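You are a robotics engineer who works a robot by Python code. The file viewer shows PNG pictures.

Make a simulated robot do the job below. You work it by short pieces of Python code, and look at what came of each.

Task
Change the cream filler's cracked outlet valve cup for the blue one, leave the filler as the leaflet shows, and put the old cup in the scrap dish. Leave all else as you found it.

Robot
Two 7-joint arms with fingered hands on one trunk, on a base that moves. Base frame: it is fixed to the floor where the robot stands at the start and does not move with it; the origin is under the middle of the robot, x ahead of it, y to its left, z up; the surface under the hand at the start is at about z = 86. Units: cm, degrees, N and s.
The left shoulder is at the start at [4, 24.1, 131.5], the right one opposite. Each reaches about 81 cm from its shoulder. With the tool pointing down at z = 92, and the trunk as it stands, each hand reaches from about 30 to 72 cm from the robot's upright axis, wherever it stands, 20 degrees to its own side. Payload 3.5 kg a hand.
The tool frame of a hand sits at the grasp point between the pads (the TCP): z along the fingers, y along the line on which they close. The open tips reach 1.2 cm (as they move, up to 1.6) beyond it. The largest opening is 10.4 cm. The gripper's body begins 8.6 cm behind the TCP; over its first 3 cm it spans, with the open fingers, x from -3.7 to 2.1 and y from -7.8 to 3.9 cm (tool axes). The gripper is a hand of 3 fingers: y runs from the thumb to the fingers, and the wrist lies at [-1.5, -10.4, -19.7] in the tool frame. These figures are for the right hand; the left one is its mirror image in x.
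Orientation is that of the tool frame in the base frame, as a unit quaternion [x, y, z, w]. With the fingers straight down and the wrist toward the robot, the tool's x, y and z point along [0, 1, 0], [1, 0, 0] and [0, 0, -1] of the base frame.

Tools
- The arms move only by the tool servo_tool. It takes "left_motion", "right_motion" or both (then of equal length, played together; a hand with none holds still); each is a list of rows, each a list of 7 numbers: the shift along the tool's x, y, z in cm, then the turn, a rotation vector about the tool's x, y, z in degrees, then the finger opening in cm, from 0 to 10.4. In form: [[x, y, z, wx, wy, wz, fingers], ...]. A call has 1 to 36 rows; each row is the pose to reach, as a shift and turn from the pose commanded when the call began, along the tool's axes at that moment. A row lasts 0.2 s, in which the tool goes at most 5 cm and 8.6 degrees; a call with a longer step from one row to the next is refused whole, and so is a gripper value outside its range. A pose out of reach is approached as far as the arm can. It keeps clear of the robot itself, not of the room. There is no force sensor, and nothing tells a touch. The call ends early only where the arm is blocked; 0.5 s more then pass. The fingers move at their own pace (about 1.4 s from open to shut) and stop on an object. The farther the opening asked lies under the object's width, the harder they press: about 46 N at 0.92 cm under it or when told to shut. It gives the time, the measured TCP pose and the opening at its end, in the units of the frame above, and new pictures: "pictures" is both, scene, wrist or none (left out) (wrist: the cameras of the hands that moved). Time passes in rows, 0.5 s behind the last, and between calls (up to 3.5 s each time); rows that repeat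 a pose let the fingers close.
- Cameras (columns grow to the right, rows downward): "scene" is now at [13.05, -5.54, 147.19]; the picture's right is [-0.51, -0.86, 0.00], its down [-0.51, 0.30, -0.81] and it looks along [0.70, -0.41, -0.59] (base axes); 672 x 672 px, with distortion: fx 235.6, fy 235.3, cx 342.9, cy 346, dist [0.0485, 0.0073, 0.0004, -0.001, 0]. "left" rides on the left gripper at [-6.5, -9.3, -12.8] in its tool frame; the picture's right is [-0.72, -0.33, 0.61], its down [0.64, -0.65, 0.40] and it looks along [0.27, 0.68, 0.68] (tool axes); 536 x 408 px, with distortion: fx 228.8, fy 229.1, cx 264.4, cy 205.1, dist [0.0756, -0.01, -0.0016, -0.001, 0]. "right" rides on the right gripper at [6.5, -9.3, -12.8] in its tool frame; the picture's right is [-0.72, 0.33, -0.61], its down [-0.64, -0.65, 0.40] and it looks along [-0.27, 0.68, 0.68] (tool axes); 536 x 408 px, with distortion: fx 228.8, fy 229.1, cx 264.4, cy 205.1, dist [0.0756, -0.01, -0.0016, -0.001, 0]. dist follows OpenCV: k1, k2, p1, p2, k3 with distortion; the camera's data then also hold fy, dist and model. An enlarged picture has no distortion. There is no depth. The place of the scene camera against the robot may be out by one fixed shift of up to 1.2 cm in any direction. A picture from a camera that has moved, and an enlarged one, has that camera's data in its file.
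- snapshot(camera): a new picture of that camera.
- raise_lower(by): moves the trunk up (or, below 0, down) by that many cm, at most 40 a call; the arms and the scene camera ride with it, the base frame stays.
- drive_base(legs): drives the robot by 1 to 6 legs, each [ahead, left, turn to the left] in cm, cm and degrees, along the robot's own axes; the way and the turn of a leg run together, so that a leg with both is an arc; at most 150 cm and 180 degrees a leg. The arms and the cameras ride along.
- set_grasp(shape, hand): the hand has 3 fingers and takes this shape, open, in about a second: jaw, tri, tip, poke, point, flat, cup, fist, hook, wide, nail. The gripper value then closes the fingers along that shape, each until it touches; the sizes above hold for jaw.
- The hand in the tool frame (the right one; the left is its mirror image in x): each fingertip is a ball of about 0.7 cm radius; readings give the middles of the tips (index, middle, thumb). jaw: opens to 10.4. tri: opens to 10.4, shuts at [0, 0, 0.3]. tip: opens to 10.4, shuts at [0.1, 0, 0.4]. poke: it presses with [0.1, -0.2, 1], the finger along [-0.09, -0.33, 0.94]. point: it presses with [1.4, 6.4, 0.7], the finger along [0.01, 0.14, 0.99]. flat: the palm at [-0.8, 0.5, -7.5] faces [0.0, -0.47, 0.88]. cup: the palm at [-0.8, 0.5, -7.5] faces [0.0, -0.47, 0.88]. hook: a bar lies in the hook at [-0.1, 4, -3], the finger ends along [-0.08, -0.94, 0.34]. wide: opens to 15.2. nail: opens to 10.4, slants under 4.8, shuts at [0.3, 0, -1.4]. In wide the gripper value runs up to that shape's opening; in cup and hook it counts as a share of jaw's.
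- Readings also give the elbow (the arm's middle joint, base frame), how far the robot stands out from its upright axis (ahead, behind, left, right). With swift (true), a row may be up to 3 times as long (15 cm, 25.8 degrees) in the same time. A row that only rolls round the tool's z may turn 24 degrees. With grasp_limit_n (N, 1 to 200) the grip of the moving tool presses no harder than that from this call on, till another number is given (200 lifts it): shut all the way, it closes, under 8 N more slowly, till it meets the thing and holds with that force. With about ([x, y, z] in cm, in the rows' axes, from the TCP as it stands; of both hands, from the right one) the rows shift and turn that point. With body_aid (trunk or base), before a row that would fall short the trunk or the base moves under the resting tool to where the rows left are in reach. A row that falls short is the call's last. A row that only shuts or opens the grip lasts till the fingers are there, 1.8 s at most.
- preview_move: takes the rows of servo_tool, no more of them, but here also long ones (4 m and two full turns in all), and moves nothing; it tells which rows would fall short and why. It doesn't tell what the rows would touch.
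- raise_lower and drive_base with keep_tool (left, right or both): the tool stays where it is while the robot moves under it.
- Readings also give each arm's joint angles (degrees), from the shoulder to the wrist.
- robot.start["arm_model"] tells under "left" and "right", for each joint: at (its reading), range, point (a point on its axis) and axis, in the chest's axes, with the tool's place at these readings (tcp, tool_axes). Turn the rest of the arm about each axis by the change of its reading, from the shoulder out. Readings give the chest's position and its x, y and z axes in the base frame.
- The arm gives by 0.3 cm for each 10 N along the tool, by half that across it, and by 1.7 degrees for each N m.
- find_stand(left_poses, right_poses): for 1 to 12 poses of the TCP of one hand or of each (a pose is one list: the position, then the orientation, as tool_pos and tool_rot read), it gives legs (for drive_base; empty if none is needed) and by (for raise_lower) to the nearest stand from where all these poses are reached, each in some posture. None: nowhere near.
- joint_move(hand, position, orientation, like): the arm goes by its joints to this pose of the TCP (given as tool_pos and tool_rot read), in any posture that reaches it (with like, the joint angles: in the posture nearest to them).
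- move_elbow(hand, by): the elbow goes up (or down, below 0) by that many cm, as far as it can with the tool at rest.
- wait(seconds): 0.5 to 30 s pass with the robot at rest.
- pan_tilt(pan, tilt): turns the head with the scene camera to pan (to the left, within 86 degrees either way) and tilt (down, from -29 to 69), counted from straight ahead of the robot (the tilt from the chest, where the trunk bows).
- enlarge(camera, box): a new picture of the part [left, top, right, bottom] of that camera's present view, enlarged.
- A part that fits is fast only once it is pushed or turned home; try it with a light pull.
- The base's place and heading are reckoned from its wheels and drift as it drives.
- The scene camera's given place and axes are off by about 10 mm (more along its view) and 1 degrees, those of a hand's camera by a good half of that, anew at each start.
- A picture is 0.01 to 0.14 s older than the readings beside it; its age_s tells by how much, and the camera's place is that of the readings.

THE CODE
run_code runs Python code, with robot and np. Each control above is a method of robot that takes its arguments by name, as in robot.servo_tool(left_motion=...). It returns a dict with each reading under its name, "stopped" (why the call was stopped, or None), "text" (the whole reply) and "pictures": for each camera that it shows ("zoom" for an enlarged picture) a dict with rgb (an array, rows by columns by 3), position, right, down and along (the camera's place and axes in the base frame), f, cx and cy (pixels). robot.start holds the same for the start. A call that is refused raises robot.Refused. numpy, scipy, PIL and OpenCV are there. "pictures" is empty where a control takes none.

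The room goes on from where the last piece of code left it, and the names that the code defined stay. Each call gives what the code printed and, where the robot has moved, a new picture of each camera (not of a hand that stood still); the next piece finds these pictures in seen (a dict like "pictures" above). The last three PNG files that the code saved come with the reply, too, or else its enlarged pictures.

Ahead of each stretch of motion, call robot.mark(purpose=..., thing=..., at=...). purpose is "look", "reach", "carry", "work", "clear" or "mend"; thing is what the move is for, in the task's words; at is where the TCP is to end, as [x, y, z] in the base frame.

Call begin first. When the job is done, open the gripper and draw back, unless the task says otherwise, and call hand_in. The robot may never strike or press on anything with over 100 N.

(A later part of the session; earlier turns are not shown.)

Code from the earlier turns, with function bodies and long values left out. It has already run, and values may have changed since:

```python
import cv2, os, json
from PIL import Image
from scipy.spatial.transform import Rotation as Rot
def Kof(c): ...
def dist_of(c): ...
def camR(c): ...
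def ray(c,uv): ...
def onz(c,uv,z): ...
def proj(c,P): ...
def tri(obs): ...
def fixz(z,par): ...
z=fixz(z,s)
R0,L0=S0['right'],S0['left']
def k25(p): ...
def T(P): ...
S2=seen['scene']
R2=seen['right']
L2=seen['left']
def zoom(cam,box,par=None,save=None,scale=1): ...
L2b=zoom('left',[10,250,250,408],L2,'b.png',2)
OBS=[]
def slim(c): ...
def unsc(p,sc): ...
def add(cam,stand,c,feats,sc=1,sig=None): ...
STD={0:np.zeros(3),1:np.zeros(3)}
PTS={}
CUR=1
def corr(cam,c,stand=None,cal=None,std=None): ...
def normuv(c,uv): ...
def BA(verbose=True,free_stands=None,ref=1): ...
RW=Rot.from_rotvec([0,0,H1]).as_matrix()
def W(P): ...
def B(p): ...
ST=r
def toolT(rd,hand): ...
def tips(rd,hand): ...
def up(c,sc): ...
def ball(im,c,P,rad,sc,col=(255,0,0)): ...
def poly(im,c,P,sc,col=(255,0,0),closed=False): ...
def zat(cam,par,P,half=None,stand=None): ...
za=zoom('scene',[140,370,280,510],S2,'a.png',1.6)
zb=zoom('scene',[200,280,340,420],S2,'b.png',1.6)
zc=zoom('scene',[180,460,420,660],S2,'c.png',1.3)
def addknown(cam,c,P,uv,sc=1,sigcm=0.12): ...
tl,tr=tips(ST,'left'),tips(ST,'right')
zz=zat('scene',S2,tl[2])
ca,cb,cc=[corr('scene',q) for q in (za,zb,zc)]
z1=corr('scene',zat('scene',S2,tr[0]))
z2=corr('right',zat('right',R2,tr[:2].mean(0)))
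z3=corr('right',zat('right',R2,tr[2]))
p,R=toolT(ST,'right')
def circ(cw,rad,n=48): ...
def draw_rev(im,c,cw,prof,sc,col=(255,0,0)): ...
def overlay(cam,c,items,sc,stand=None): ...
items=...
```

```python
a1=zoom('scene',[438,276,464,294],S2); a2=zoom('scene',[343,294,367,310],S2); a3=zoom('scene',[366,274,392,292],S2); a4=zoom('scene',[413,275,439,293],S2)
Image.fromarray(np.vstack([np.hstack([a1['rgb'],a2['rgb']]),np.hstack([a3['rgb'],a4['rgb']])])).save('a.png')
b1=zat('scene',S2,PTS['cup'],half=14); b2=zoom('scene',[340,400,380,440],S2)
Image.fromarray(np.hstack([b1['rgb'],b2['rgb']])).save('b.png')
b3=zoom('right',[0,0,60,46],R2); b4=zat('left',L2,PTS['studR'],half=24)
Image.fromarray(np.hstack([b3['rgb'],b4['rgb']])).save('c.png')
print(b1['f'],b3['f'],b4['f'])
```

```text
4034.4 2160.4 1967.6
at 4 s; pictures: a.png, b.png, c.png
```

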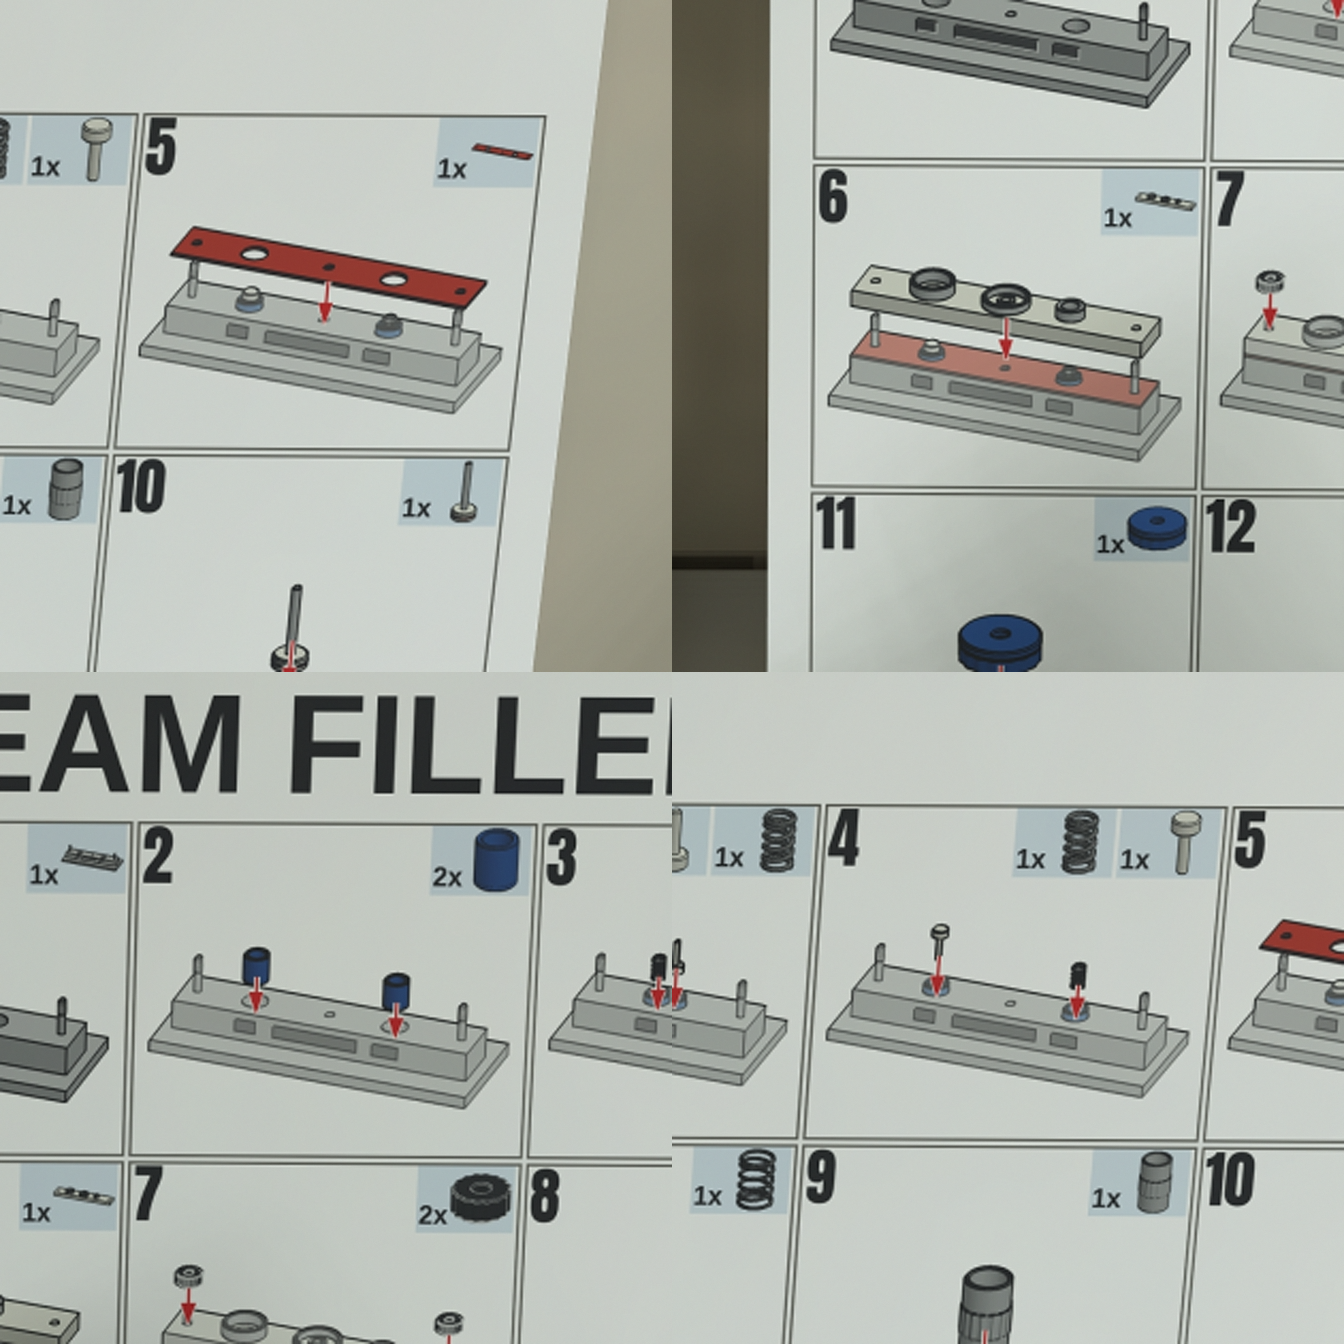

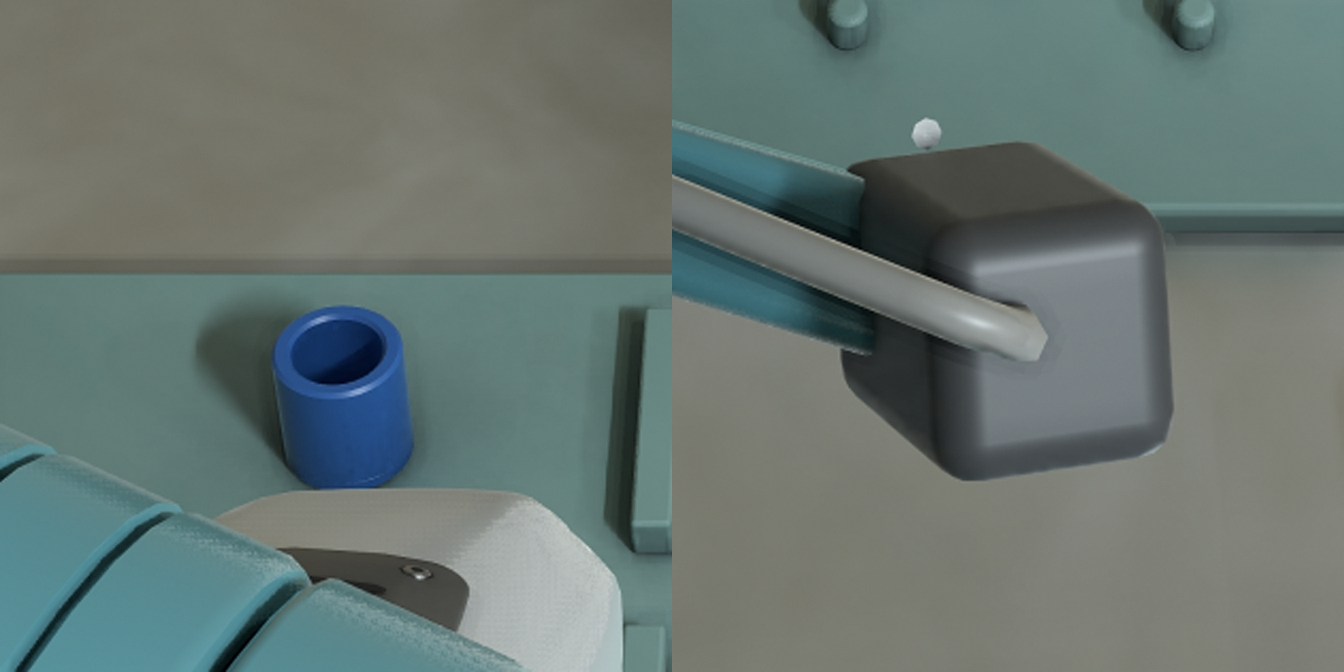

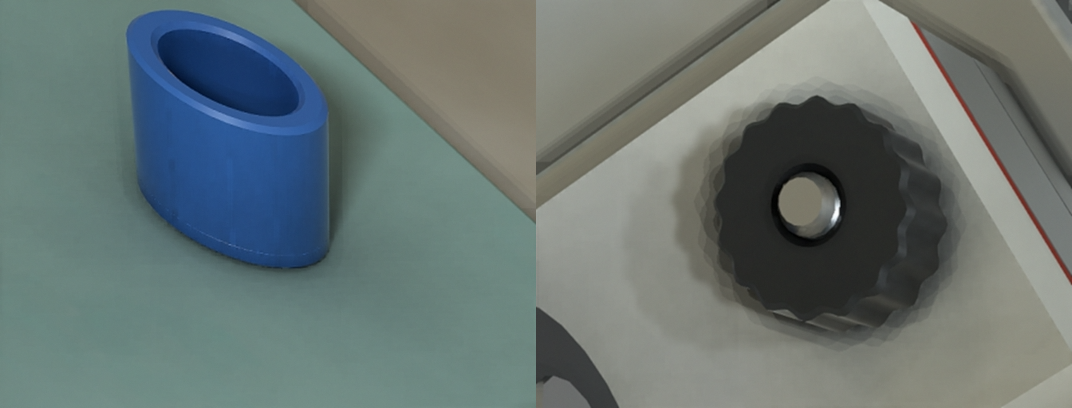

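```python
AM=robot.start['arm_model']
def fk(hand,q):
    m=AM[hand]; R=np.eye(3); t=np.zeros(3); pts=[]; axs=[]
    for i in range(7):
        a=np.array(m['axis'][i]);a=a/np.linalg.norm(a);p=np.array(m['point'][i])
        pts.append(R@p+t); axs.append(R@a)
        Ri=Rot.from_rotvec(a*np.radians(q[i]-m['at'][i])).as_matrix()
        t=R@(p-Ri@p)+t; R=R@Ri
    return R@np.array(m['tcp'])+t, R@np.array(m['tool_axes']).T, np.array(pts), np.array(axs)
def Rz(a): return Rot.from_rotvec([0,0,np.radians(a)]).as_matrix()
def Rdown(az,tx=0,ty=0):
    # tool down, wrist (tool -y) at azimuth az in the work frame
    a=np.radians(az); y=-np.array([np.cos(a),np.sin(a),0]); zv=np.array([0,0,-1.]); 
    return np.stack([np.cross(y,zv),y,zv],1)@Rot.from_rotvec(np.radians([tx,ty,0])).as_matrix()
def chest(stand,dz=0):
    x,y,h=stand; R=Rz(h)
    return np.array([x,y,0])+R@np.array([2.17,0.03,131.6+dz]), R@Rot.from_rotvec([0,0.0563,0]).as_matrix()
def ik(hand,ch,p,R,q0,it=60):
    cp,cR=ch; pt=cR.T@(np.array(p)-cp); Rt=cR.T@R; q=np.array(q0,float); rg=np.array(AM[hand]['range'])
    for _ in range(it):
        P,Rr,pts,axs=fk(hand,q); e=np.r_[pt-P,20*Rot.from_matrix(Rt@Rr.T).as_rotvec()]
        if np.linalg.norm(e)<0.02: break
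        J=np.vstack([np.cross(axs,P-pts).T,20*axs.T]); 
        fr=np.ones(7,bool)
        for k in range(3):
            Jf=J*fr; dq=np.degrees(Jf.T@np.linalg.solve(Jf@Jf.T+1.0*np.eye(6),e))
            bad=((q>=rg[:,1]-2.01)&(dq>0))|((q<=rg[:,0]+2.01)&(dq<0))
            if not (bad&fr).any(): break
            fr&=~bad
        dq*=min(1,10/max(1e-9,np.abs(dq).max())); q=np.clip(q+dq,rg[:,0]+2,rg[:,1]-2)
    return q,np.linalg.norm(e),cp+cR@pts[3],cp+cR@pts[5]
qR=ST['right_joint angles']
poses=[('lid',(42.3,28.4,108.6),235),('lidup',(42.3,28.4,113),235),('hop',(42.3,28.4,105),235),('nutL',(42.4,35.1,93.4),205),('nutL',(42.4,35.1,93.4),250),('nutL',(42.4,35.1,93.4),290),
 ('out',(41.8,13.5,92),270),('out',(41.8,13.5,92),200),('nutR',(41.6,6.3,93.4),160),('nutR',(41.6,6.3,93.4),240),('nutR',(41.6,6.3,93.4),310),('cup',(71.3,10.7,88.5),215),('cup',(71.3,10.7,88.5),260),('plate',(62,17,94.5),200),('ringH',(68.3,-34.3,99),200),('dish',(43,-19,90),200)]
for stand,dz in (((6,0,25),0),((6,2,30),-5),((7,2,20),-5)):
    ch=chest(stand,dz); print(stand,dz); q=qR
    for n,p,az in poses:
        q,e,el,wr=ik('right',ch,p,Rdown(az),q); print(f' {n:6s}{az} err {e:.2f}',q.round(0),'elbow',el.round(0))
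```

```text
(6, 0, 25) 0
 lid   235 err 0.00 [ 57.  -4. -58.  97.  25. -95.  39.] elbow [ 41.  -5. 115.]
 lidup 235 err 0.00 [  62.   -6.  -54.   97.   28. -100.   39.] elbow [ 41.  -4. 117.]
 hop   235 err 0.01 [ 54.  -2. -60.  95.  22. -90.  39.] elbow [ 40.  -7. 113.]
 nutL  205 err 0.01 [ 56. -21. -76.  54.  10. -78.  75.] elbow [ 34.   1. 115.]
 nutL  250 err 0.00 [ 60.  -8. -78.  63.  36. -55.  29.] elbow [ 39.  -3. 116.]
 nutL  290 err 0.02 [ 64. -14. -74.  40.  79. -53. -43.] elbow [ 39.  -0. 118.]
 out   270 err 0.00 [ 51.  34. -79. 109.  48. -52.   9.] elbow [ 44. -25. 114.]
 out   200 err 0.00 [ 32.  16. -68. 113.  -3. -98.  73.] elbow [ 36. -19. 106.]
 nutR  160 err 0.00 [   6.   -3.  -43.  116.  -41. -113.   69.] elbow [ 22. -15. 102.]
 nutR  240 err 0.02 [ 13.  31. -42. 129.  19. -76.  20.] elbow [ 32. -30. 105.]
 nutR  310 err 0.00 [ 39.  36. -54. 105.  79. -75. -54.] elbow [ 41. -27. 111.]
 cup   215 err 0.00 [ 50.  14. -41.  51.  29. -50.  14.] elbow [ 43. -15. 113.]
 cup   260 err 1.16 [ 64.   7. -39.  15.  74. -53. -70.] elbow [ 46.  -9. 121.]
 plate 200 err 0.00 [ 46.   9. -47.  77.   8. -77.  48.] elbow [ 41. -13. 111.]
 ringH 200 err 0.00 [-16.  96. -13.  89.  93. -22.   6.] elbow [ 36. -46. 133.]
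 dish  200 err 0.00 [ 16.  86. -76. 138. -12. -56. 100.] elbow [ 34. -46. 127.]
(6, 2, 30) -5
 lid   235 err 0.00 [  61.    2.  -52.  107.   30. -105.   43.] elbow [ 44.  -3. 112.]
 lidup 235 err 0.00 [  66.   -0.  -49.  106.   33. -110.   43.] elbow [ 44.  -1. 114.]
 hop   235 err 0.02 [  57.    4.  -55.  107.   27. -101.   43.] elbow [ 43.  -4. 110.]
 nutL  205 err 0.00 [ 51. -12. -64.  75.   3. -94.  69.] elbow [ 36.   2. 108.]
 nutL  250 err 0.00 [ 54.   1. -65.  83.  30. -71.  28.] elbow [ 42.  -3. 108.]
 nutL  290 err 0.00 [ 61.   1. -65.  67.  67. -63. -26.] elbow [ 43.  -2. 112.]
 out   270 err 0.00 [ 42.  42. -61. 123.  49. -63.   8.] elbow [ 45. -25. 109.]
 out   200 err 0.00 [  29.   20.  -60.  127.   -3. -109.   69.] elbow [ 38. -17. 101.]
 nutR  160 err 0.00 [  -1.  -11.  -33.  129.  -54. -113.   52.] elbow [ 18. -10.  97.]
 nutR  240 err 0.00 [ -0.  19. -19. 141.  19. -92.   4.] elbow [ 27. -24.  98.]
 nutR  310 err 0.00 [ 22.  32. -25. 118.  73. -96. -52.] elbow [ 38. -24. 102.]
 cup   215 err 0.00 [ 38.  14. -14.  73.  18. -68.   4.] elbow [ 41. -13. 104.]
 cup   260 err 0.00 [ 51.  19. -17.  49.  55. -70. -54.] elbow [ 46. -13. 109.]
 plate 200 err 0.00 [ 35.   5. -23.  93.  -3. -90.  31.] elbow [ 38.  -9. 102.]
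 ringH 200 err 0.00 [ -3.  47.  45.  92.  54. -83. -18.] elbow [ 33. -37. 107.]
 dish  200 err 2.08 [-38.   5.  39. 142.  39. -71. -10.] elbow [  8. -29. 103.]
(7, 2, 20) -5
 lid   235 err 0.02 [  63.   -8.  -57.   98.   30. -100.   40.] elbow [ 42.  -4. 113.]
 lidup 235 err 0.00 [  68.  -10.  -53.   97.   33. -104.   39.] elbow [ 42.  -3. 116.]
 hop   235 err 0.02 [ 59.  -6. -60.  98.  28. -96.  40.] elbow [ 41.  -5. 111.]
 nutL  205 err 0.01 [ 61. -21. -80.  64.  18. -85.  76.] elbow [ 36.   1. 113.]
 nutL  250 err 0.00 [ 65.  -9. -81.  71.  41. -60.  31.] elbow [ 41.  -3. 113.]
 nutL  290 err 0.00 [ 69. -13. -77.  52.  80. -57. -35.] elbow [ 41.  -1. 115.]
 out   270 err 0.00 [ 59.  33. -81. 115.  54. -56.  11.] elbow [ 45. -25. 112.]
 out   200 err 0.01 [  43.   16.  -75.  120.    7. -105.   77.] elbow [ 39. -17. 104.]
 nutR  160 err 0.00 [  81.   13. -108.  123.   51. -113.  151.] elbow [ 48. -13. 119.]
 nutR  240 err 0.00 [ 102.   33. -133.  135.   22.  -51.   92.] elbow [ 49. -24. 129.]
 nutR  310 err 0.01 [  98.   36. -122.  110.  119.  -35.  -60.] elbow [ 49. -25. 127.]
 cup   215 err 0.00 [  96.   10. -145.   60.   86.  -16.   56.] elbow [ 49. -12. 126.]
 cup   260 err 0.01 [ 75.   8. -93.  17. 126. -52. -68.] elbow [ 47. -10. 117.]
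 plate 200 err 0.00 [ 105.    6. -134.   83.   62.  -45.   99.] elbow [ 48. -10. 131.]
 ringH 200 err 0.00 [ 131.   87. -144.   89.   91.  -37.    1.] elbow [ 33. -46. 126.]
 dish  200 err 1.46 [  96.   94. -145.  142.    2.  -48.   85.] elbow [ 29. -48. 124.]
at 4 s; pictures: none, as the robot has not moved
```

```python
from matplotlib.path import Path
```

```text
Traceback (most recent call last):
  File "code16", line 2, in <module>
    from matplotlib.path import Path
ModuleNotFoundError: No module named 'matplotlib'
at 4 s; pictures: none, as the robot has not moved
```

```python
pL,RL=toolT(ST,'left'); CAMT={}
for h,c in (('left',L2),('right',R2)):
    p_,R_=toolT(ST,h); CAMT[h]=((c['position']-p_)@R_, R_.T@camR(c)); print(h,CAMT[h][0],CAMT[h][1].T)
maskL=np.zeros((408,536),np.uint8)
cv2.fillPoly(maskL,[np.array([(0,152),(165,134),(255,180),(240,208),(205,195),(260,275),(318,322),(305,348),(200,290),(132,257),(0,395)])],1)
maskL[0]=maskL[-1]=1;maskL[:,0]=maskL[:,-1]=1
free=cv2.distanceTransform(1-maskL,cv2.DIST_L2,5)
tg=np.array([(42.4,35.1,93),(42.3,28.4,93),(42.3,28.4,99),(41.8,13.5,91),(41.8,13.5,98),(41.6,6.3,93),(55.6,13.7,88),(55.3,-8,87),(42.4,35.1,97)])
STAND=(6,1,28); chS=chest(STAND)
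qL=ST['left_joint angles']; best=[]
R0w=Rz(28)@RW.T@RL
for cpos in ((16,19,104),(17,21,102),(15,22,104),(18,22,105)):
  for yaw in range(-20,41,10):
    for pit in range(30,66,5):
        for roll in range(-10,60,10):
            Rc=Rz(yaw)@Rot.from_rotvec([0,np.radians(pit),0]).as_matrix()@Rot.from_rotvec([np.radians(roll),0,0]).as_matrix()@np.array([[0,0,1],[-1,0,0],[0,-1,0.]])
            q_=(tg-cpos)@Rc; uv=q_[:,:2]/q_[:,2:]*235+[264,205]
            if (uv<0).any() or (uv[:,0]>535).any() or (uv[:,1]>407).any(): continue
            m=free[uv[:,1].astype(int),uv[:,0].astype(int)].min()
            if m<18: continue
            Rt=Rc@CAMT['left'][1].T; pt=np.array(cpos)-Rt@CAMT['left'][0]
            tp=np.array(ST['left_fingertips'])@Rt.T+pt; wr=Rt@np.array([1.5,-10.4,-19.7])+pt
            if tp[:,0].max()>30 or wr[1]>31.5: continue
            ang=np.degrees(Rot.from_matrix(Rt@R0w.T).magnitude())
            best.append((ang,m,cpos,yaw,pit,roll,pt,Rt,wr,tp))
best.sort(key=lambda b:b[0]-0.5*b[1])
for b in best[:10]:
    q,e,el,wr=ik('left',chS,b[6],b[7],qL); print(round(b[0]),round(b[1]),b[2:6],b[6].round(1),'err',round(e,2),q.round(0),el.round(0),wr.round(0),b[9].round(0).tolist())
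```

```text
left [ -6.44  -9.27 -12.87] [[-0.72 -0.33  0.61]
 [ 0.64 -0.65  0.4 ]
 [ 0.27  0.68  0.68]]
right [  6.48  -9.21 -12.76] [[-0.72  0.33 -0.61]
 [-0.64 -0.65  0.4 ]
 [-0.27  0.68  0.68]]
34 26 ((15, 22, 104), 10, 45, 10) [24.4 24.  89.8] err 0.01 [-29.  21. -11. 131.  32. -49.  20.] [-18.  28. 106.] [ 10.  31. 105.] [[30.0, 26.0, 90.0], [30.0, 27.0, 89.0], [19.0, 22.0, 90.0]]
40 36 ((15, 22, 104), 10, 45, 0) [24.5 23.4 89.8] err 0.0 [-32.  20. -10. 130.  33. -44.  25.] [-19.  26. 106.] [  9.  31. 104.] [[30.0, 26.0, 90.0], [29.0, 27.0, 89.0], [19.0, 20.0, 90.0]]
42 19 ((16, 19, 104), -10, 50, 0) [24.1 17.3 89. ] err 0.0 [-24.  15. -15. 127.  39. -62.  11.] [-14.  25. 104.] [ 13.  29. 105.] [[30.0, 18.0, 89.0], [30.0, 19.0, 87.0], [18.0, 16.0, 89.0]]
48 25 ((15, 22, 104), 10, 45, -10) [24.6 22.9 89.9] err 0.01 [-35.  18. -10. 128.  34. -38.  31.] [-19.  25. 107.] [  8.  30. 103.] [[30.0, 26.0, 90.0], [29.0, 27.0, 88.0], [20.0, 19.0, 90.0]]
at 4 s; pictures: none, as the robot has not moved
```

```python
from scipy.spatial.transform import Slerp
CMD={}; OPEN={'left':10.4,'right':10.4}
def measW(hand,rd=None):
    rd=rd or ST; p,R=toolT(rd,hand)
    dx,dy,dh=STD[CUR]; Q=Rot.from_rotvec([0,0,dh]).as_matrix()
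    return W(Q@p+[dx,dy,0]),RW.T@Q@R
def sync(*hands):
    for h in hands or ('left','right'): CMD[h]=measW(h)
def toBase(pw):
    dx,dy,dh=STD[CUR]; Q=Rot.from_rotvec([0,0,dh]).as_matrix()
    return [round(float(v),1) for v in Q.T@(B(pw)-[dx,dy,0])]
def azof(R): return np.degrees(np.arctan2(-R[1,1],-R[0,1]))%360
def path(hand,wps,start=None,vmax=3.5,wmax=7.5,acc=1.4,vend=None):
    """wps: dicts p,R,o,(b blend radius),(v speed cap on the leg, cm/row). returns poses, one per row"""
    p0,R0=start[:2] if start else CMD[hand]; o0=start[2] if start else OPEN[hand]
    K=[dict(p=np.array(p0),R=R0,o=o0)]
    for w in wps:
        K.append(dict(p=np.array(w.get('p',K[-1]['p']),float),R=w.get('R',K[-1]['R']),o=w.get('o',K[-1]['o']),b=w.get('b',3.0),v=w.get('v',vmax)))
    n=len(K)-1
    L=[max(np.linalg.norm(K[i+1]['p']-K[i]['p']),np.degrees(Rot.from_matrix(K[i+1]['R']@K[i]['R'].T).magnitude())*0.4,1e-3) for i in range(n)]
    S=np.r_[0,np.cumsum(L)]; s=np.linspace(0,S[-1],1500)
    qs=Rot.from_matrix([k['R'] for k in K]).as_quat()
    for i in range(1,n+1):
        if qs[i]@qs[i-1]<0: qs[i]*=-1
    X=np.c_[[k['p'] for k in K],qs,[k['o'] for k in K]]
    lin=lambda t:np.stack([np.interp(t,S,X[:,j]) for j in range(8)],-1)
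    Y=lin(s)
    for i in range(1,n):
        b=min(K[i]['b'],L[i-1]/2,L[i]/2)
        if b<=0: continue
        m=(s>S[i]-b)&(s<S[i]+b); t=((s[m]-S[i]+b)/(2*b))[:,None]
        Y[m]=(1-t)**2*lin(S[i]-b)+2*t*(1-t)*X[i]+t**2*lin(S[i]+b)
    Rs=Rot.from_quat(Y[:,3:7]); ds=s[1]-s[0]
    dp=np.linalg.norm(np.diff(Y[:,:3],axis=0),axis=1); dr=np.degrees((Rs[1:]*Rs[:-1].inv()).magnitude())
    cap=np.array([k['v'] for k in K[1:]])[np.clip(np.searchsorted(S,s[1:])-1,0,n-1)]
    v=ds/np.maximum(np.maximum(dp/cap,dr/wmax),1e-9); v=np.minimum(v,8)
    v=np.r_[0.15,v]; v[-1]=min(v[-1],vend or 0.15)
    for i in range(1,len(v)): v[i]=min(v[i],np.sqrt(v[i-1]**2+2*acc*ds))
    for i in range(len(v)-2,-1,-1): v[i]=min(v[i],np.sqrt(v[i+1]**2+2*acc*ds))
    t=np.r_[0,np.cumsum(ds/((v[1:]+v[:-1])/2))]; N=max(1,int(np.ceil(t[-1])))
    si=np.interp(np.arange(1,N+1)*t[-1]/N,t,s); Z=np.stack([np.interp(si,s,Y[:,j]) for j in range(8)],-1)
    return [(z[:3],Rot.from_quat(z[3:7]).as_matrix(),float(z[7])) for z in Z]
def rows(hand,poses):
    p0,R0=CMD[hand]
    return [[float(x) for x in np.r_[(p-p0)@R0,np.degrees(Rot.from_matrix(R0.T@R).as_rotvec()),o]] for p,R,o in poses]
LOG=[]
def report(hand):
    p,R=measW(hand); cp,cR=CMD[hand]
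    dx,dy,dh=STD[CUR]
    print(f"{hand} t={ST['time_s']} tcp {p} az {azof(R):.1f} err {p-cp} rot {np.degrees(Rot.from_matrix(R@cR.T).as_rotvec())} open {ST[hand+'_opening']} elbow {W(ST[hand+'_elbow']).round(0)} q {np.round(ST[hand+'_joint angles']).tolist()} stopped {ST['stopped']}")
def run(hand,poses,quiet=False,**kw):
    global ST
    for i in range(0,len(poses),36):
        ch=poses[i:i+36]
        ST=robot.servo_tool(**{hand+'_motion':rows(hand,ch)},**kw); LOG.append(ST['text'])
        CMD[hand]=(np.array(ch[-1][0]),ch[-1][1]); OPEN[hand]=ch[-1][2]
        extra=[l for l in ST['text'].split('\n') if not any(l.startswith(k) for k in ('time_s','left_','right_','trunk travel','robot x','stands out','chest ','head pan'))]
        if extra: print('>>',extra)
        if ST['stopped']: break
    if not quiet or ST['stopped']: report(hand)
    return not ST['stopped']
def prev(hand,poses):
    st=max(1,int(np.ceil(len(poses)/36))); ps=poses[::-1][::st][::-1]
    r=robot.preview_move(**{hand+'_motion':rows(hand,ps)}); print(len(poses),'rows;',r['text'])
    return r
sync()
b=best[0]; PARKW=(b[6],b[7])
pk=(Rz(-28)@(b[6]-[6,1,0]),Rz(-28)@b[7]); print(pk[0],CMD['left'][0])
PL=path('left',[dict(p=(30,8,102),R=Slerp([0,1],Rot.from_matrix([CMD['left'][1],pk[1]]))(0.55).as_matrix(),b=6),dict(p=pk[0],R=pk[1])])
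r=prev('left',PL); print(r.keys())
q=qL
for p,R,o in PL:
    q,e,el,wr=ik('left',chest((0,0,0)),p,R,q); print(p,round(e,2),el.round(0),wr.round(0),q.round(0))
```

```text
[27.01 11.69 89.81] [ 40.8    4.98 104.85]
10 rows; left hand would fall short: row 5, 6, 7 (row 5: joint 4 at its end (1 is at the shoulder); short by 2.7 cm and 4.0 degrees; another posture of the arm reaches the last pose; with body_aid the robot looks for a place from which the rows are in reach)
left fingertips at the last pose, as now bent (base frame): [[49.2, -15.5, 90.0], [50.0, -14.4, 89.0], [39.4, -9.1, 89.7]]
dict_keys(['stopped', 'text', 'left hand would fall short', 'left fingertips at the last pose, as now bent (base frame)', 'pictures'])
[ 40.14   5.16 104.68] 0.0 [ 15.  19. 104.] [ 30.   7. 124.] [  20.   -7.  -34.  126.  -17. -111.   25.]
[ 38.4    5.65 104.22] 0.0 [ 13.  20. 103.] [ 28.   9. 124.] [  16.   -6.  -33.  131.  -15. -110.   25.]
[ 35.67   6.41 103.5 ] 0.0 [ 10.  21. 102.] [ 25.  11. 123.] [   9.   -3.  -31.  138.  -11. -108.   26.]
[ 32.84   7.29 102.4 ] 0.76 [  6.  22. 101.] [ 24.  13. 121.] [   1.   -2.  -27.  142.   -7. -103.   25.]
[ 30.54   8.27 100.48] 2.08 [  1.  22. 101.] [ 23.  16. 118.] [ -7.  -2. -20. 142.   2. -95.  21.]
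[29.06  9.23 97.86] 1.65 [ -4.  26. 102.] [ 21.  19. 114.] [-17.   4. -14. 142.  12. -81.  20.]
[28.27 10.14 94.93] 0.0 [ -7.  27. 104.] [ 19.  21. 112.] [-25.   7. -11. 142.  18. -71.  18.]
[27.6  10.96 92.2 ] 0.01 [ -9.  29. 105.] [ 18.  23. 108.] [-28.  10.  -7. 136.  26. -62.  15.]
[27.17 11.49 90.47] 0.0 [ -9.  30. 105.] [ 18.  24. 106.] [-30.  13.  -6. 132.  32. -56.  12.]
[27.01 11.69 89.81] 0.0 [-10.  31. 105.] [ 18.  25. 105.] [-30.  13.  -6. 131.  34. -54.  11.]
at 4 s; pictures: scene
```

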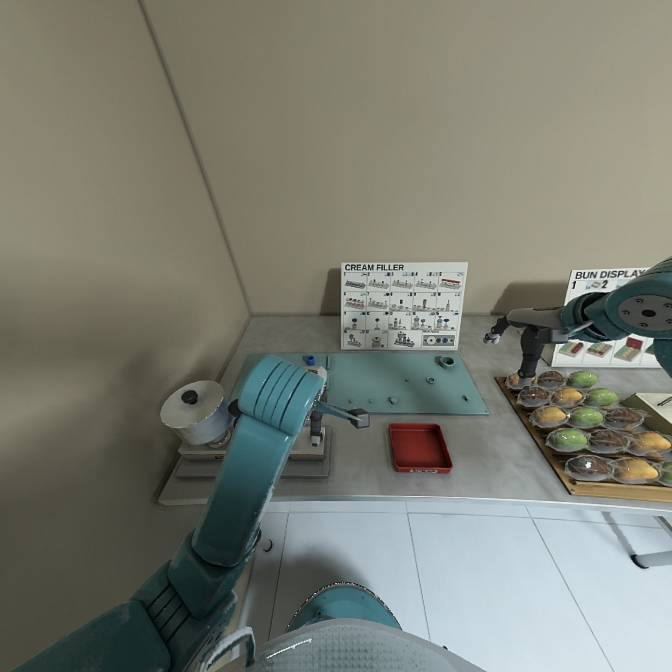

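```python
def handpts(hand,o):
    yt=o/2+0.72; k=o/10.4; P=[]
    def seg(a,b,ra,rb,tag,n=4):
        for t in np.linspace(0,1,n): P.append((np.array(a)*(1-t)+np.array(b)*t,ra*(1-t)+rb*t,tag))
    for x in (0.6,-1.1):
        tip=(x,yt,0.35);dip=(x,yt+0.8*(1-k),-1.0);pip=(x,3.2+1.8*k,-3.3);mcp=(x,2.7,-7.5)
        seg(tip,dip,.7,.8,'fing',2);seg(dip,pip,.8,.95,'fing',3);seg(pip,mcp,.95,1.3,'fing')
    tip=(0,-yt,.25);ip=(0,-2.2-3*k,-2.2);mp=(0,-3.6-1.0*k,-5.3);cm=(0,-4,-9)
    seg(tip,ip,.75,1.05,'thumb',3);seg(ip,mp,1.05,1.5,'thumb');seg(mp,cm,1.7,2.6,'thumb')
    seg((-0.7,1.5,-10),(-1,-5.5,-13),2.7,3.3,'palm');seg((-1,-5.5,-13),(-1.5,-10.4,-19.7),3.5,5.3,'wrist')
    seg((6.5,-9.3,-12.8),(7.0,-10.5,-14.0),1.5,2.0,'cam',2)
    C=np.array([p[0] for p in P]); 
    if hand=='left': C[:,0]*=-1
    return C,np.array([p[1] for p in P]),[p[2] for p in P]
# obstacles: vertical cylinders (x,y,r,z0,z1) and boxes
OB=dict(hopper=('c',42.25,28.4,5.25,99,107),lidknob=('c',42.25,28.4,1.3,107,109.2),neck=('c',42.25,28.4,2.3,92,99),
 knob=('c',42.05,20.7,2.05,102,106),pump=('c',42.05,20.7,2.5,92,100.2),nozzle=('c',41.85,13.5,0.7,96,101),disc=('c',41.85,13.5,2.85,92,96.2),
 nutR=('c',41.6,6.27,1.4,92,93.9),nutL=('c',42.4,35.1,1.4,92,93.9),body=('b',38.7,45.2,4.4,37,86,92.3),foot=('b',35.5,48.5,3.5,38,86,87.2),
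 table=('b',32.4,101,-150,39.6,82,86),mat=('b',50.5,77,-41,33,86,86.5),wall=('b',-100,120,40.2,60,0,250),leaflet=('b',76.5,90,-42,1.5,86,118),dish=('b',37,49.5,-26,-12,86,89),cupB=('c',71.3,10.7,1.3,86,89.3),buns=('b',33,62,-90,-41.5,86,93))
def sdf(ob,P):
    if ob[0]=='c': d=np.c_[np.hypot(P[:,0]-ob[1],P[:,1]-ob[2])-ob[3],np.maximum(ob[4]-P[:,2],P[:,2]-ob[5])]
    else: d=np.maximum(np.array(ob[1::2])-P,P-np.array(ob[2::2]))
    return np.linalg.norm(np.maximum(d,0),axis=1)+np.minimum(d.max(1),0)
def chestW():
    dx,dy,dh=STD[CUR]; Q=Rot.from_rotvec([0,0,dh]).as_matrix()
    return W(Q@np.array(ST['chest position'])+[dx,dy,0]),RW.T@Q@np.array(ST['chest axes']).T
def check(hand,poses,skip=(),lim=2.0,ch=None,q=None,arm=True):
    ch=ch or chestW(); q=ST[hand+'_joint angles'] if q is None else q; worst={}; emax=0
    for i,(p,R,o) in enumerate(poses):
        C,rad,tag=handpts(hand,o); P=C@R.T+p
        if arm:
            q,e,el,wr=ik(hand,ch,p,R,q); emax=max(emax,e); t=np.linspace(0,1,6)[:,None]
            P=np.vstack([P,el*(1-t)+wr*t]); rad=np.r_[rad,7,5.5,5,4.7,4.5,4.5]; tag=tag+['elbow']+['forearm']*5
        for n,ob in OB.items():
            if n in skip: continue
            d=sdf(ob,P)-rad; j=d.argmin()
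            if d[j]<worst.get(n,(lim,))[0]: worst[n]=(round(float(d[j]),2),tag[j],i)
    print(len(poses),'rows; clearances',worst,'ik err',round(emax,2),'end q',np.round(q).tolist())
    return q
pk=(np.array([27,10.5,90.]),pk[1])
sl=Slerp([0,1],Rot.from_matrix([CMD['left'][1],pk[1]]))
PL=path('left',[dict(p=(31.5,4.5,96.5),R=sl(0.6).as_matrix(),b=6),dict(p=pk[0],R=pk[1])])
check('left',PL,lim=4); r=prev('left',PL)
```

```text
9 rows; clearances {'nutR': (2.4, 'fing', 4), 'body': (2.41, 'fing', 5), 'wall': (-2.38, 'elbow', 8), 'foot': (2.5, 'fing', 8), 'table': (2.47, 'fing', 8)} ik err 0.02 end q [-26.0, 23.0, -16.0, 131.0, 26.0, -49.0, 27.0]
9 rows; every row is in reach
left fingertips at the last pose, as now bent (base frame): [[48.7, -16.6, 90.2], [49.5, -15.5, 89.2], [38.9, -10.2, 89.9]]
at 4 s; pictures: scene
```

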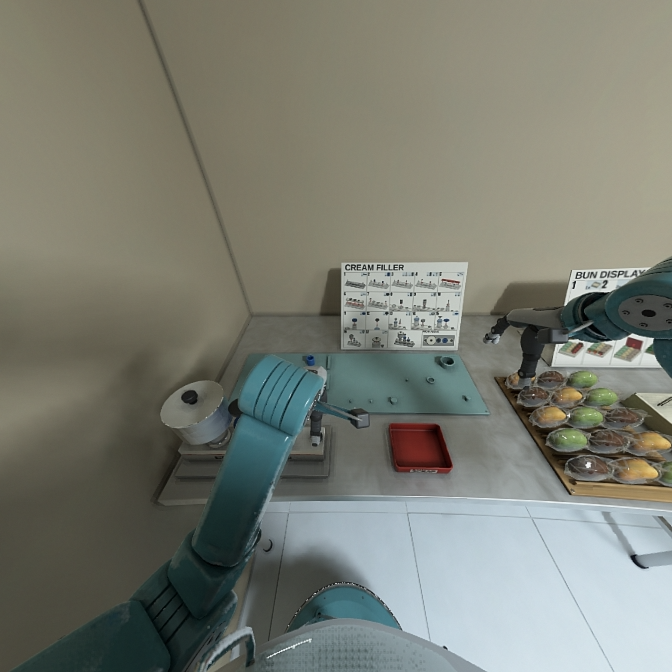

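```python
PL=path('left',[dict(p=(33,4.5,99),R=sl(0.45).as_matrix(),b=6),dict(p=(29,4.5,94),R=sl(0.65).as_matrix())])
q=check('left',PL,lim=8); r=prev('left',PL)
p,R,o=PL[-1]
print(ik('left',chestW(),p,R,q)[2:])
check('left',[(Rz(28*t)@p+[6*t,1*t,0],Rz(28*t)@R,o) for t in np.linspace(0,1,10)],lim=5,arm=False)
p,R=CMD['right']
check('right',[(Rz(28*t)@p+[6*t,1*t,0],Rz(28*t)@R,o) for t in np.linspace(0,1,10)],lim=12,arm=False)
```

```text
7 rows; clearances {'nozzle': (6.28, 'fing', 2), 'disc': (5.5, 'fing', 3), 'nutR': (3.22, 'fing', 4), 'body': (2.9, 'fing', 5), 'foot': (5.4, 'fing', 6), 'wall': (5.96, 'elbow', 6), 'table': (6.57, 'fing', 6)} ik err 0.02 end q [-16.0, 8.0, -31.0, 136.0, -3.0, -74.0, 34.0]
7 rows; every row is in reach
left fingertips at the last pose, as now bent (base frame): [[48.2, -22.7, 94.0], [49.0, -21.4, 93.3], [38.2, -16.6, 93.9]]
(array([ -3.48,  27.24, 102.25]), array([ 19.18,  13.86, 111.78]))
10 rows; clearances {'nutR': (3.99, 'fing', 2), 'body': (2.42, 'fing', 4), 'disc': (2.3, 'fing', 5), 'nozzle': (4.52, 'fing', 5), 'pump': (3.59, 'fing', 8)} ik err 0 end q [22.0, -8.0, -35.0, 124.0, -18.0, -111.0, 25.0]
10 rows; clearances {'leaflet': (7.74, 'fing', 9)} ik err 0 end q [37.0, 49.0, -14.0, 121.0, 46.0, -97.0, 32.0]
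at 4 s; pictures: scene
```

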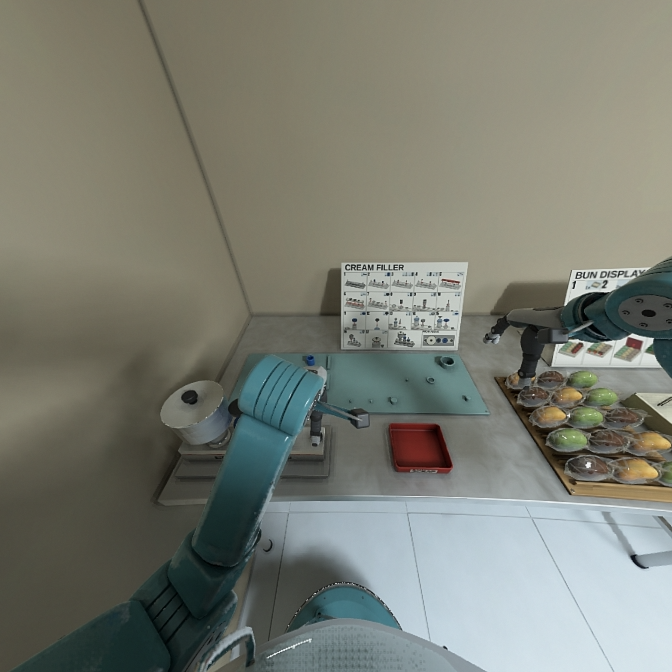

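```python
def tiles(reqs,save='a.png',cols=4,size=300,halfcm=1.2):
    """reqs: (cam,par,name[,P]); each tile is centred on the predicted place. returns tile cameras"""
    out=[];ims=[]
    for rq in reqs:
        cam,par,n=rq[:3]; P=PTS[n] if len(rq)<4 else B(rq[3])
        zz=zat(cam,par,P,half=22 if cam=='scene' else 26); cc=corr(cam,zz); uv=proj(cc,P)
        hp=halfcm*zz['f']/((P-cc['position'])@cc['along']); sc=size/2/hp
        M=np.array([[sc,0,size/2-sc*uv[0]],[0,sc,size/2-sc*uv[1]]])
        im=cv2.warpAffine(zz['rgb'],M,(size,size),flags=cv2.INTER_CUBIC)
        t=slim(zz); t.update(f=zz['f']*sc,cx=zz['cx']*sc+M[0,2],cy=zz['cy']*sc+M[1,2]); t['rgb']=im.copy()
        g=im.astype(float); lo,hi=np.percentile(g,[0.5,99.8]); im=np.clip((g-lo)/max(hi-lo,60)*235+10,0,255).astype(np.uint8)
        h=size//2
        for a,b_ in (((h-12,h),(h-4,h)),((h+4,h),(h+12,h)),((h,h-12),(h,h-4)),((h,h+4),(h,h+12))): cv2.line(im,a,b_,(255,0,0),1)
        cv2.putText(im,f'{len(out)} {cam[0]} {n}',(3,14),0,0.5,(255,255,0),1,cv2.LINE_AA)
        out.append((cam,CUR,t,n,len(out)%cols*size,len(out)//cols*size)); ims.append(im)
    while len(ims)%cols: ims.append(np.zeros_like(ims[0]))
    Image.fromarray(np.vstack([np.hstack(ims[i:i+cols]) for i in range(0,len(ims),cols)])).save(save)
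    return out
def addt(TL,picks,sig=2.5):
    """picks: tile index -> (u,v) in montage pixels"""
    for i,uv in picks.items():
        cam,st,t,n,ox,oy=TL[i]
        OBS[:]=[o for o in OBS if not (o['cam']==cam and o['n']==n and np.linalg.norm(np.array(o['c']['position'])-t['position'])<0.3 and np.linalg.norm(np.array(o['c']['along'])-t['along'])<0.01)]
        OBS.append(dict(cam=cam,stand=st,c=slim(t),n=n,uv=np.array([uv[0]-ox,uv[1]-oy],float),sig=sig))
S2,L2,R2=[robot.snapshot(camera=c)['pictures'][c] for c in ('scene','left','right')]
TA=tiles([('left',L2,n) for n in ('studR','plateBR','plateFR','N1','N2','pinS','ringP','pegB','pinM','ringM','leafBL','cup')],'a.png')
TB=tiles([('right',R2,n) for n in ('N1','N2','pegB','pinM','ringM','pegR','rivFR','leafBL','cup')]+[('right',R2,'rivBR',(74.3,-40.5,86.6))],'b.png')
TC=tiles([('scene',S2,n) for n in ('plateBR','plateFR','N1','N2','pegB','pinM','ringM','pegR','rivFR','rivBL','leafBL','cup','plateFL','lidK')]+[('scene',S2,'rivBR',(74.3,-40.5,86.6))],'c.png')
```

```text
at 4 s; pictures: a.png, b.png, c.png
```

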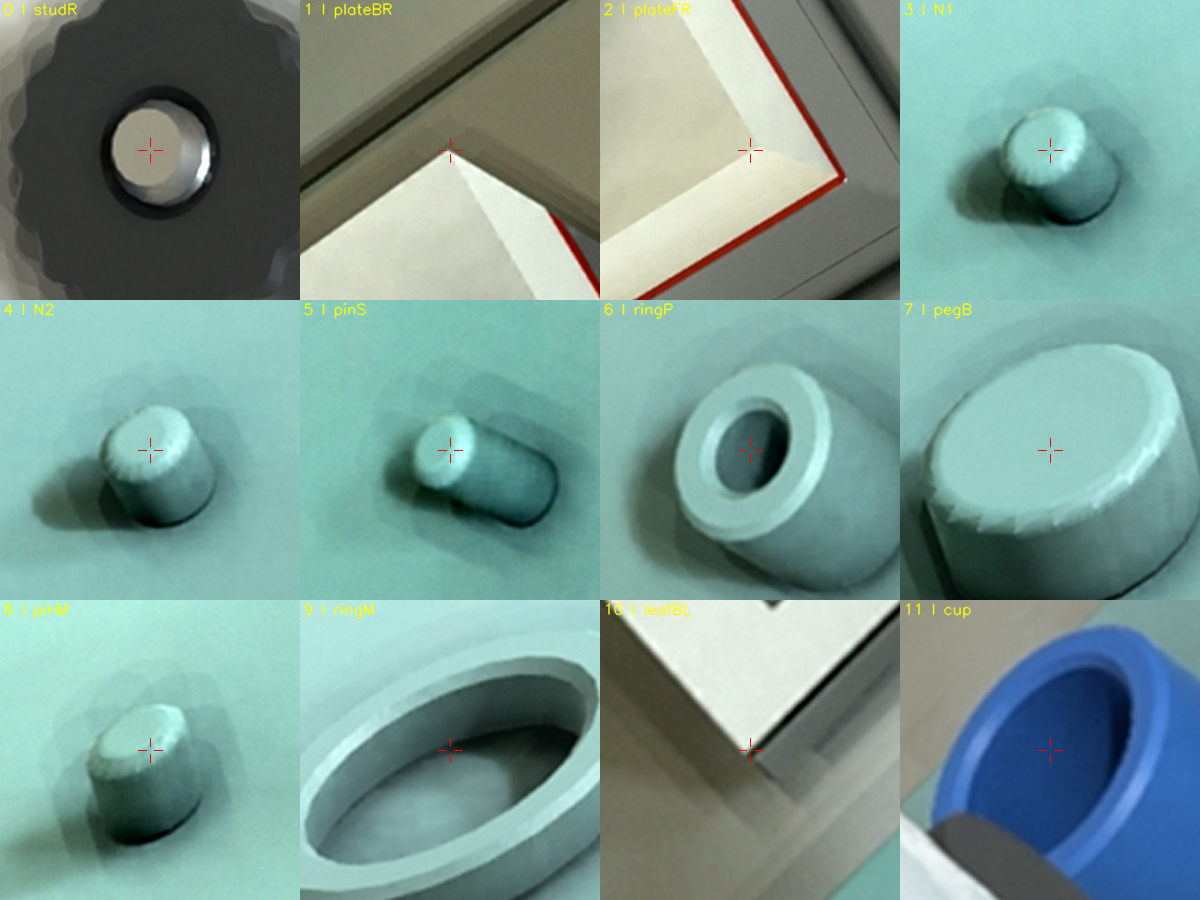

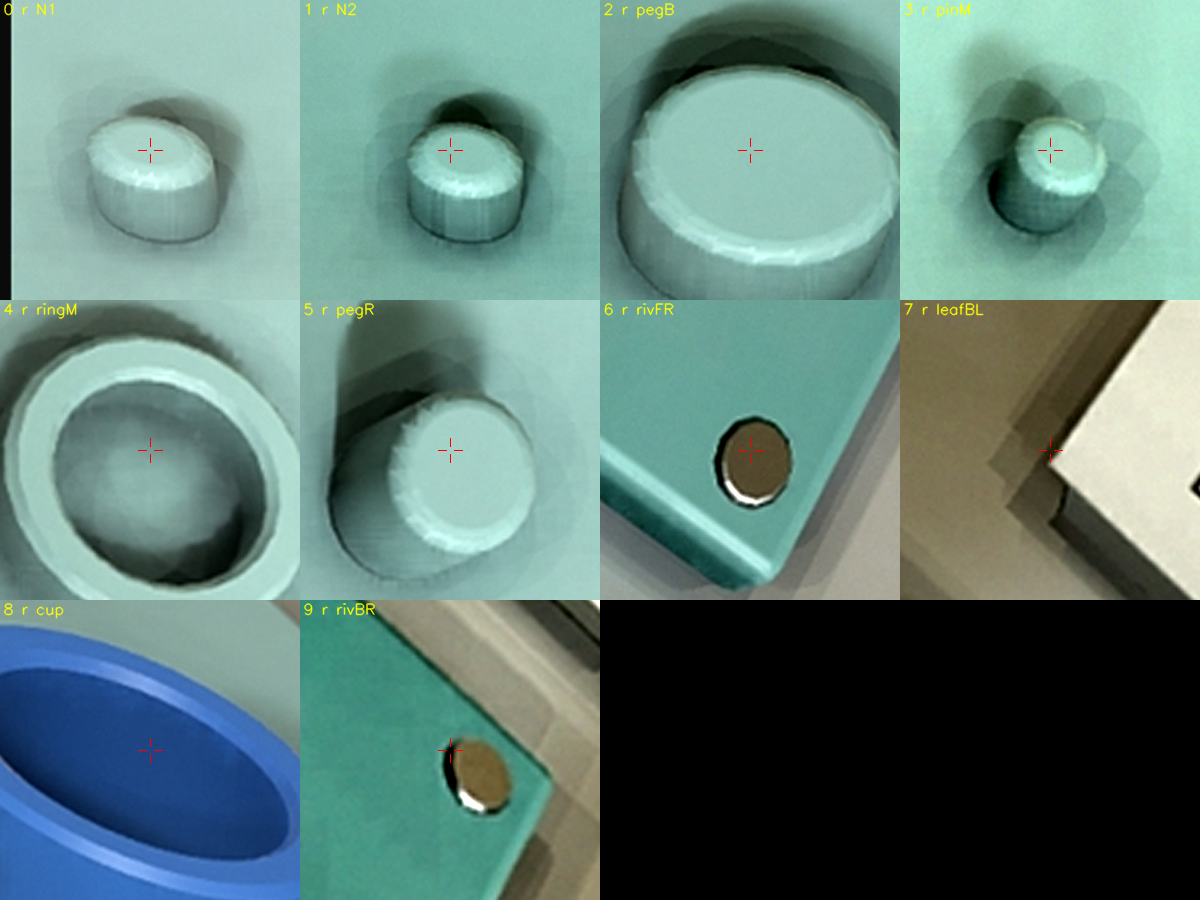

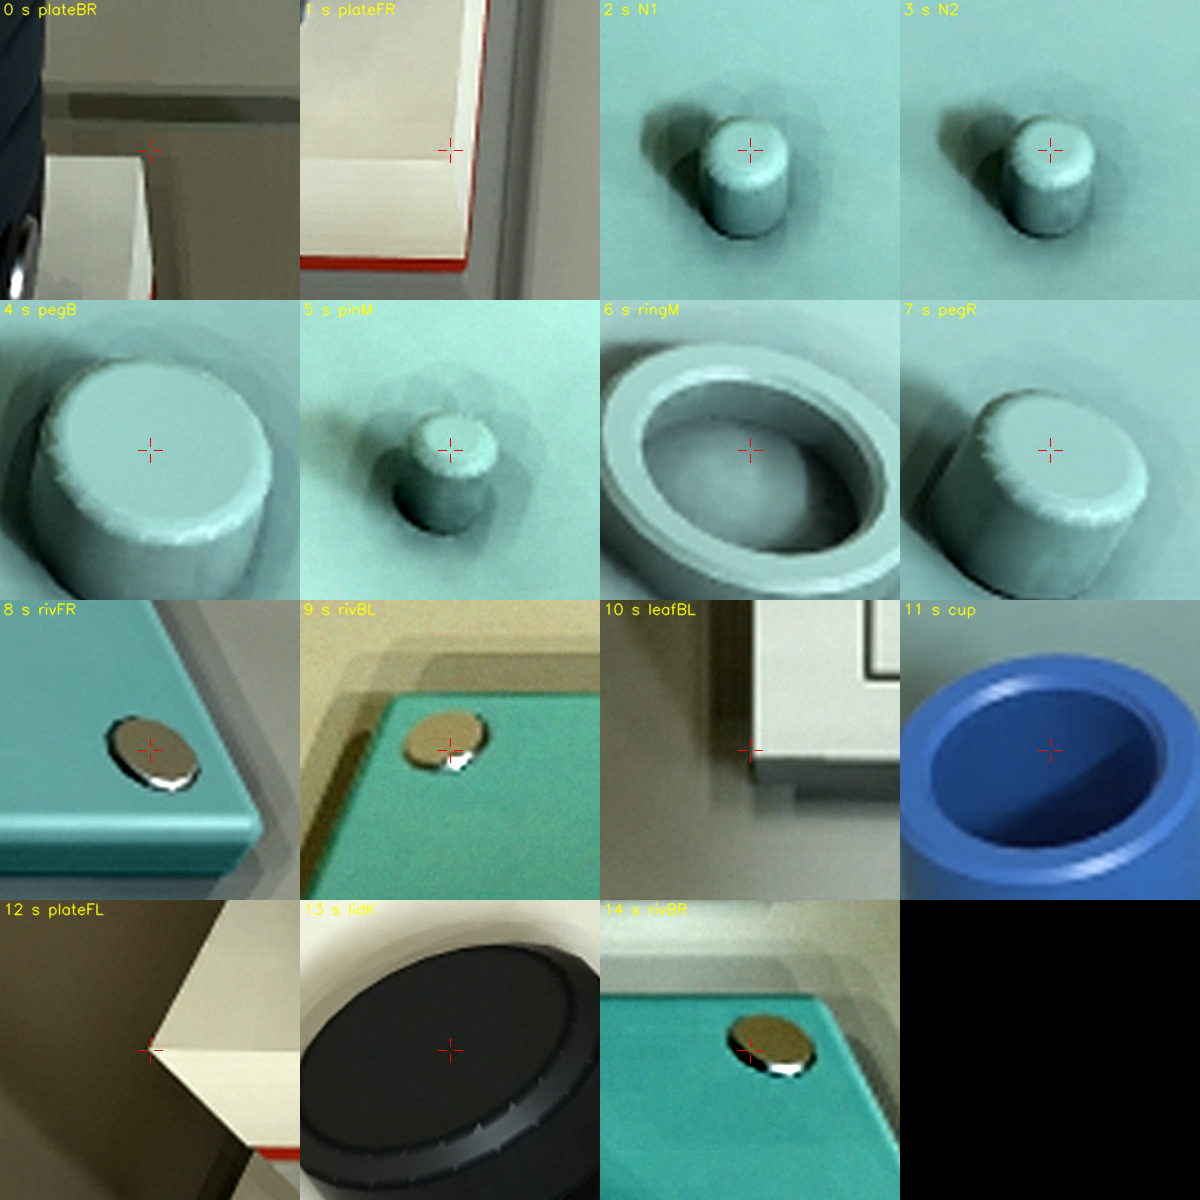

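```python
addt(TA,{0:(146,147),1:(448,151),2:(757,147),3:(1042,143),4:(144,439),5:(440,449),6:(750,449),7:(1050,428),8:(136,735),9:(453,757),10:(749,752),11:(1045,745)})
addt(TB,{0:(149,144),1:(466,152),2:(767,156),3:(1064,148),4:(160,474),5:(470,466),6:(756,458),7:(1048,464),8:(132,755),9:(482,772)})
addt(TC,{0:(140,157),1:(453,159),2:(747,145),3:(1053,145),4:(157,443),5:(455,439),6:(762,460),7:(1062,450),8:(155,748),9:(445,738),10:(753,757),11:(1046,760),12:(148,1049),13:(437,1047),14:(772,1041)})
OBS[:]=[o for o in OBS if not(o['n']=='plateFL' and o['cam']=='left')]
BA()
robot.mark(purpose='clear',thing='left hand away from the cream filler',at=toBase(PL[-1][0]))
run('left',PL)
print(ST['stands out'],ST['chest position'])
```

```text
scene rot [-0.4   0.53  0.66] shift [-0.02 -0.48  0.96] sd [0.21 0.23 0.1 ] [0.25 0.21 0.14]
left rot [-0.43  0.13  0.74] shift [0.12 0.26 0.12] sd [0.19 0.25 0.12] [0.11 0.1  0.16]
right rot [ 0.29 -0.28 -0.17] shift [ 0.12 -0.02 -0.1 ] sd [0.26 0.23 0.11] [0.12 0.11 0.17]
stand 0 [-0.3   0.39] -0.013378348909925427
N1        [55.43 -2.29 87.18] [0.24 0.11 0.28]
N2        [55.29 -8.35 87.22] [0.22 0.12 0.27]
baseFL    [36.61 37.89 87.04] [0.34 0.26 0.48]
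baseFR    [35.49  3.74 87.05] [0.14 0.07 0.28]
cup       [71.21 10.67 89.21] [0.38 0.13 0.31]
leafBL    [78.77  0.35 85.97] [0.41 0.17 0.32]
leafBR    [ 76.08 -41.27  87.28] [0.95 1.53 1.36]
lidK      [ 42.33  28.66 109.08] [0.24 0.14 0.19]
nozz      [ 41.86  13.57 100.83] [0.23 0.11 0.23]
pegB      [ 55.1  -14.9   87.74] [0.21 0.14 0.26]
pegR      [ 55.78 -36.66  87.54] [0.21 0.25 0.34]
pinM      [ 63.16 -20.61  87.18] [0.24 0.18 0.26]
pinS      [55.61 13.83 87.66] [0.44 0.11 0.46]
pinS2     [56.19 19.06 87.13] [0.71 0.17 0.72]
plateBR   [44.35  4.57 92.17] [0.23 0.07 0.36]
plateFL   [39.39 36.16 93.14] [0.35 0.25 0.46]
plateFR   [38.68  4.77 92.19] [0.15 0.07 0.26]
ringH     [ 68.46 -34.36  89.9 ] [0.45 0.58 0.62]
ringM     [ 62.93 -28.14  87.09] [0.24 0.21 0.26]
ringP     [55.51  8.77 87.94] [0.3  0.09 0.32]
rivBL     [76.09 32.53 86.41] [1.11 0.2  0.91]
rivBR     [ 75.01 -41.05  86.09] [0.43 0.49 0.5 ]
rivFR     [ 51.75 -40.31  86.63] [0.19 0.27 0.38]
studL     [43.34 35.51 92.93] [0.98 0.24 0.87]
studR     [41.6   6.31 93.77] [0.17 0.07 0.24]
tblBL     [102.8   39.47  84.49] [1.87 0.28 1.13]
tblFL     [32.87 40.55 84.73] [0.53 0.44 0.88]
rms 0.4019360965109647 []
>> ["left joints allow a turn about the tool's z of: [310.0, -10.0]"]
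left t=5.3 tcp [28.8   4.53 94.12] az 176.0 err [-0.2   0.03  0.12] rot [-0.07 -0.25  0.02] open 10.37 elbow [  1.  33. 103.] q [-8.0, 20.0, -40.0, 137.0, -4.0, -74.0, 49.0] stopped None
[54.6, 24.0, 39.7, 54.1] [17.31, -12.02, 131.57]
at 5 s; pictures: scene, left
```

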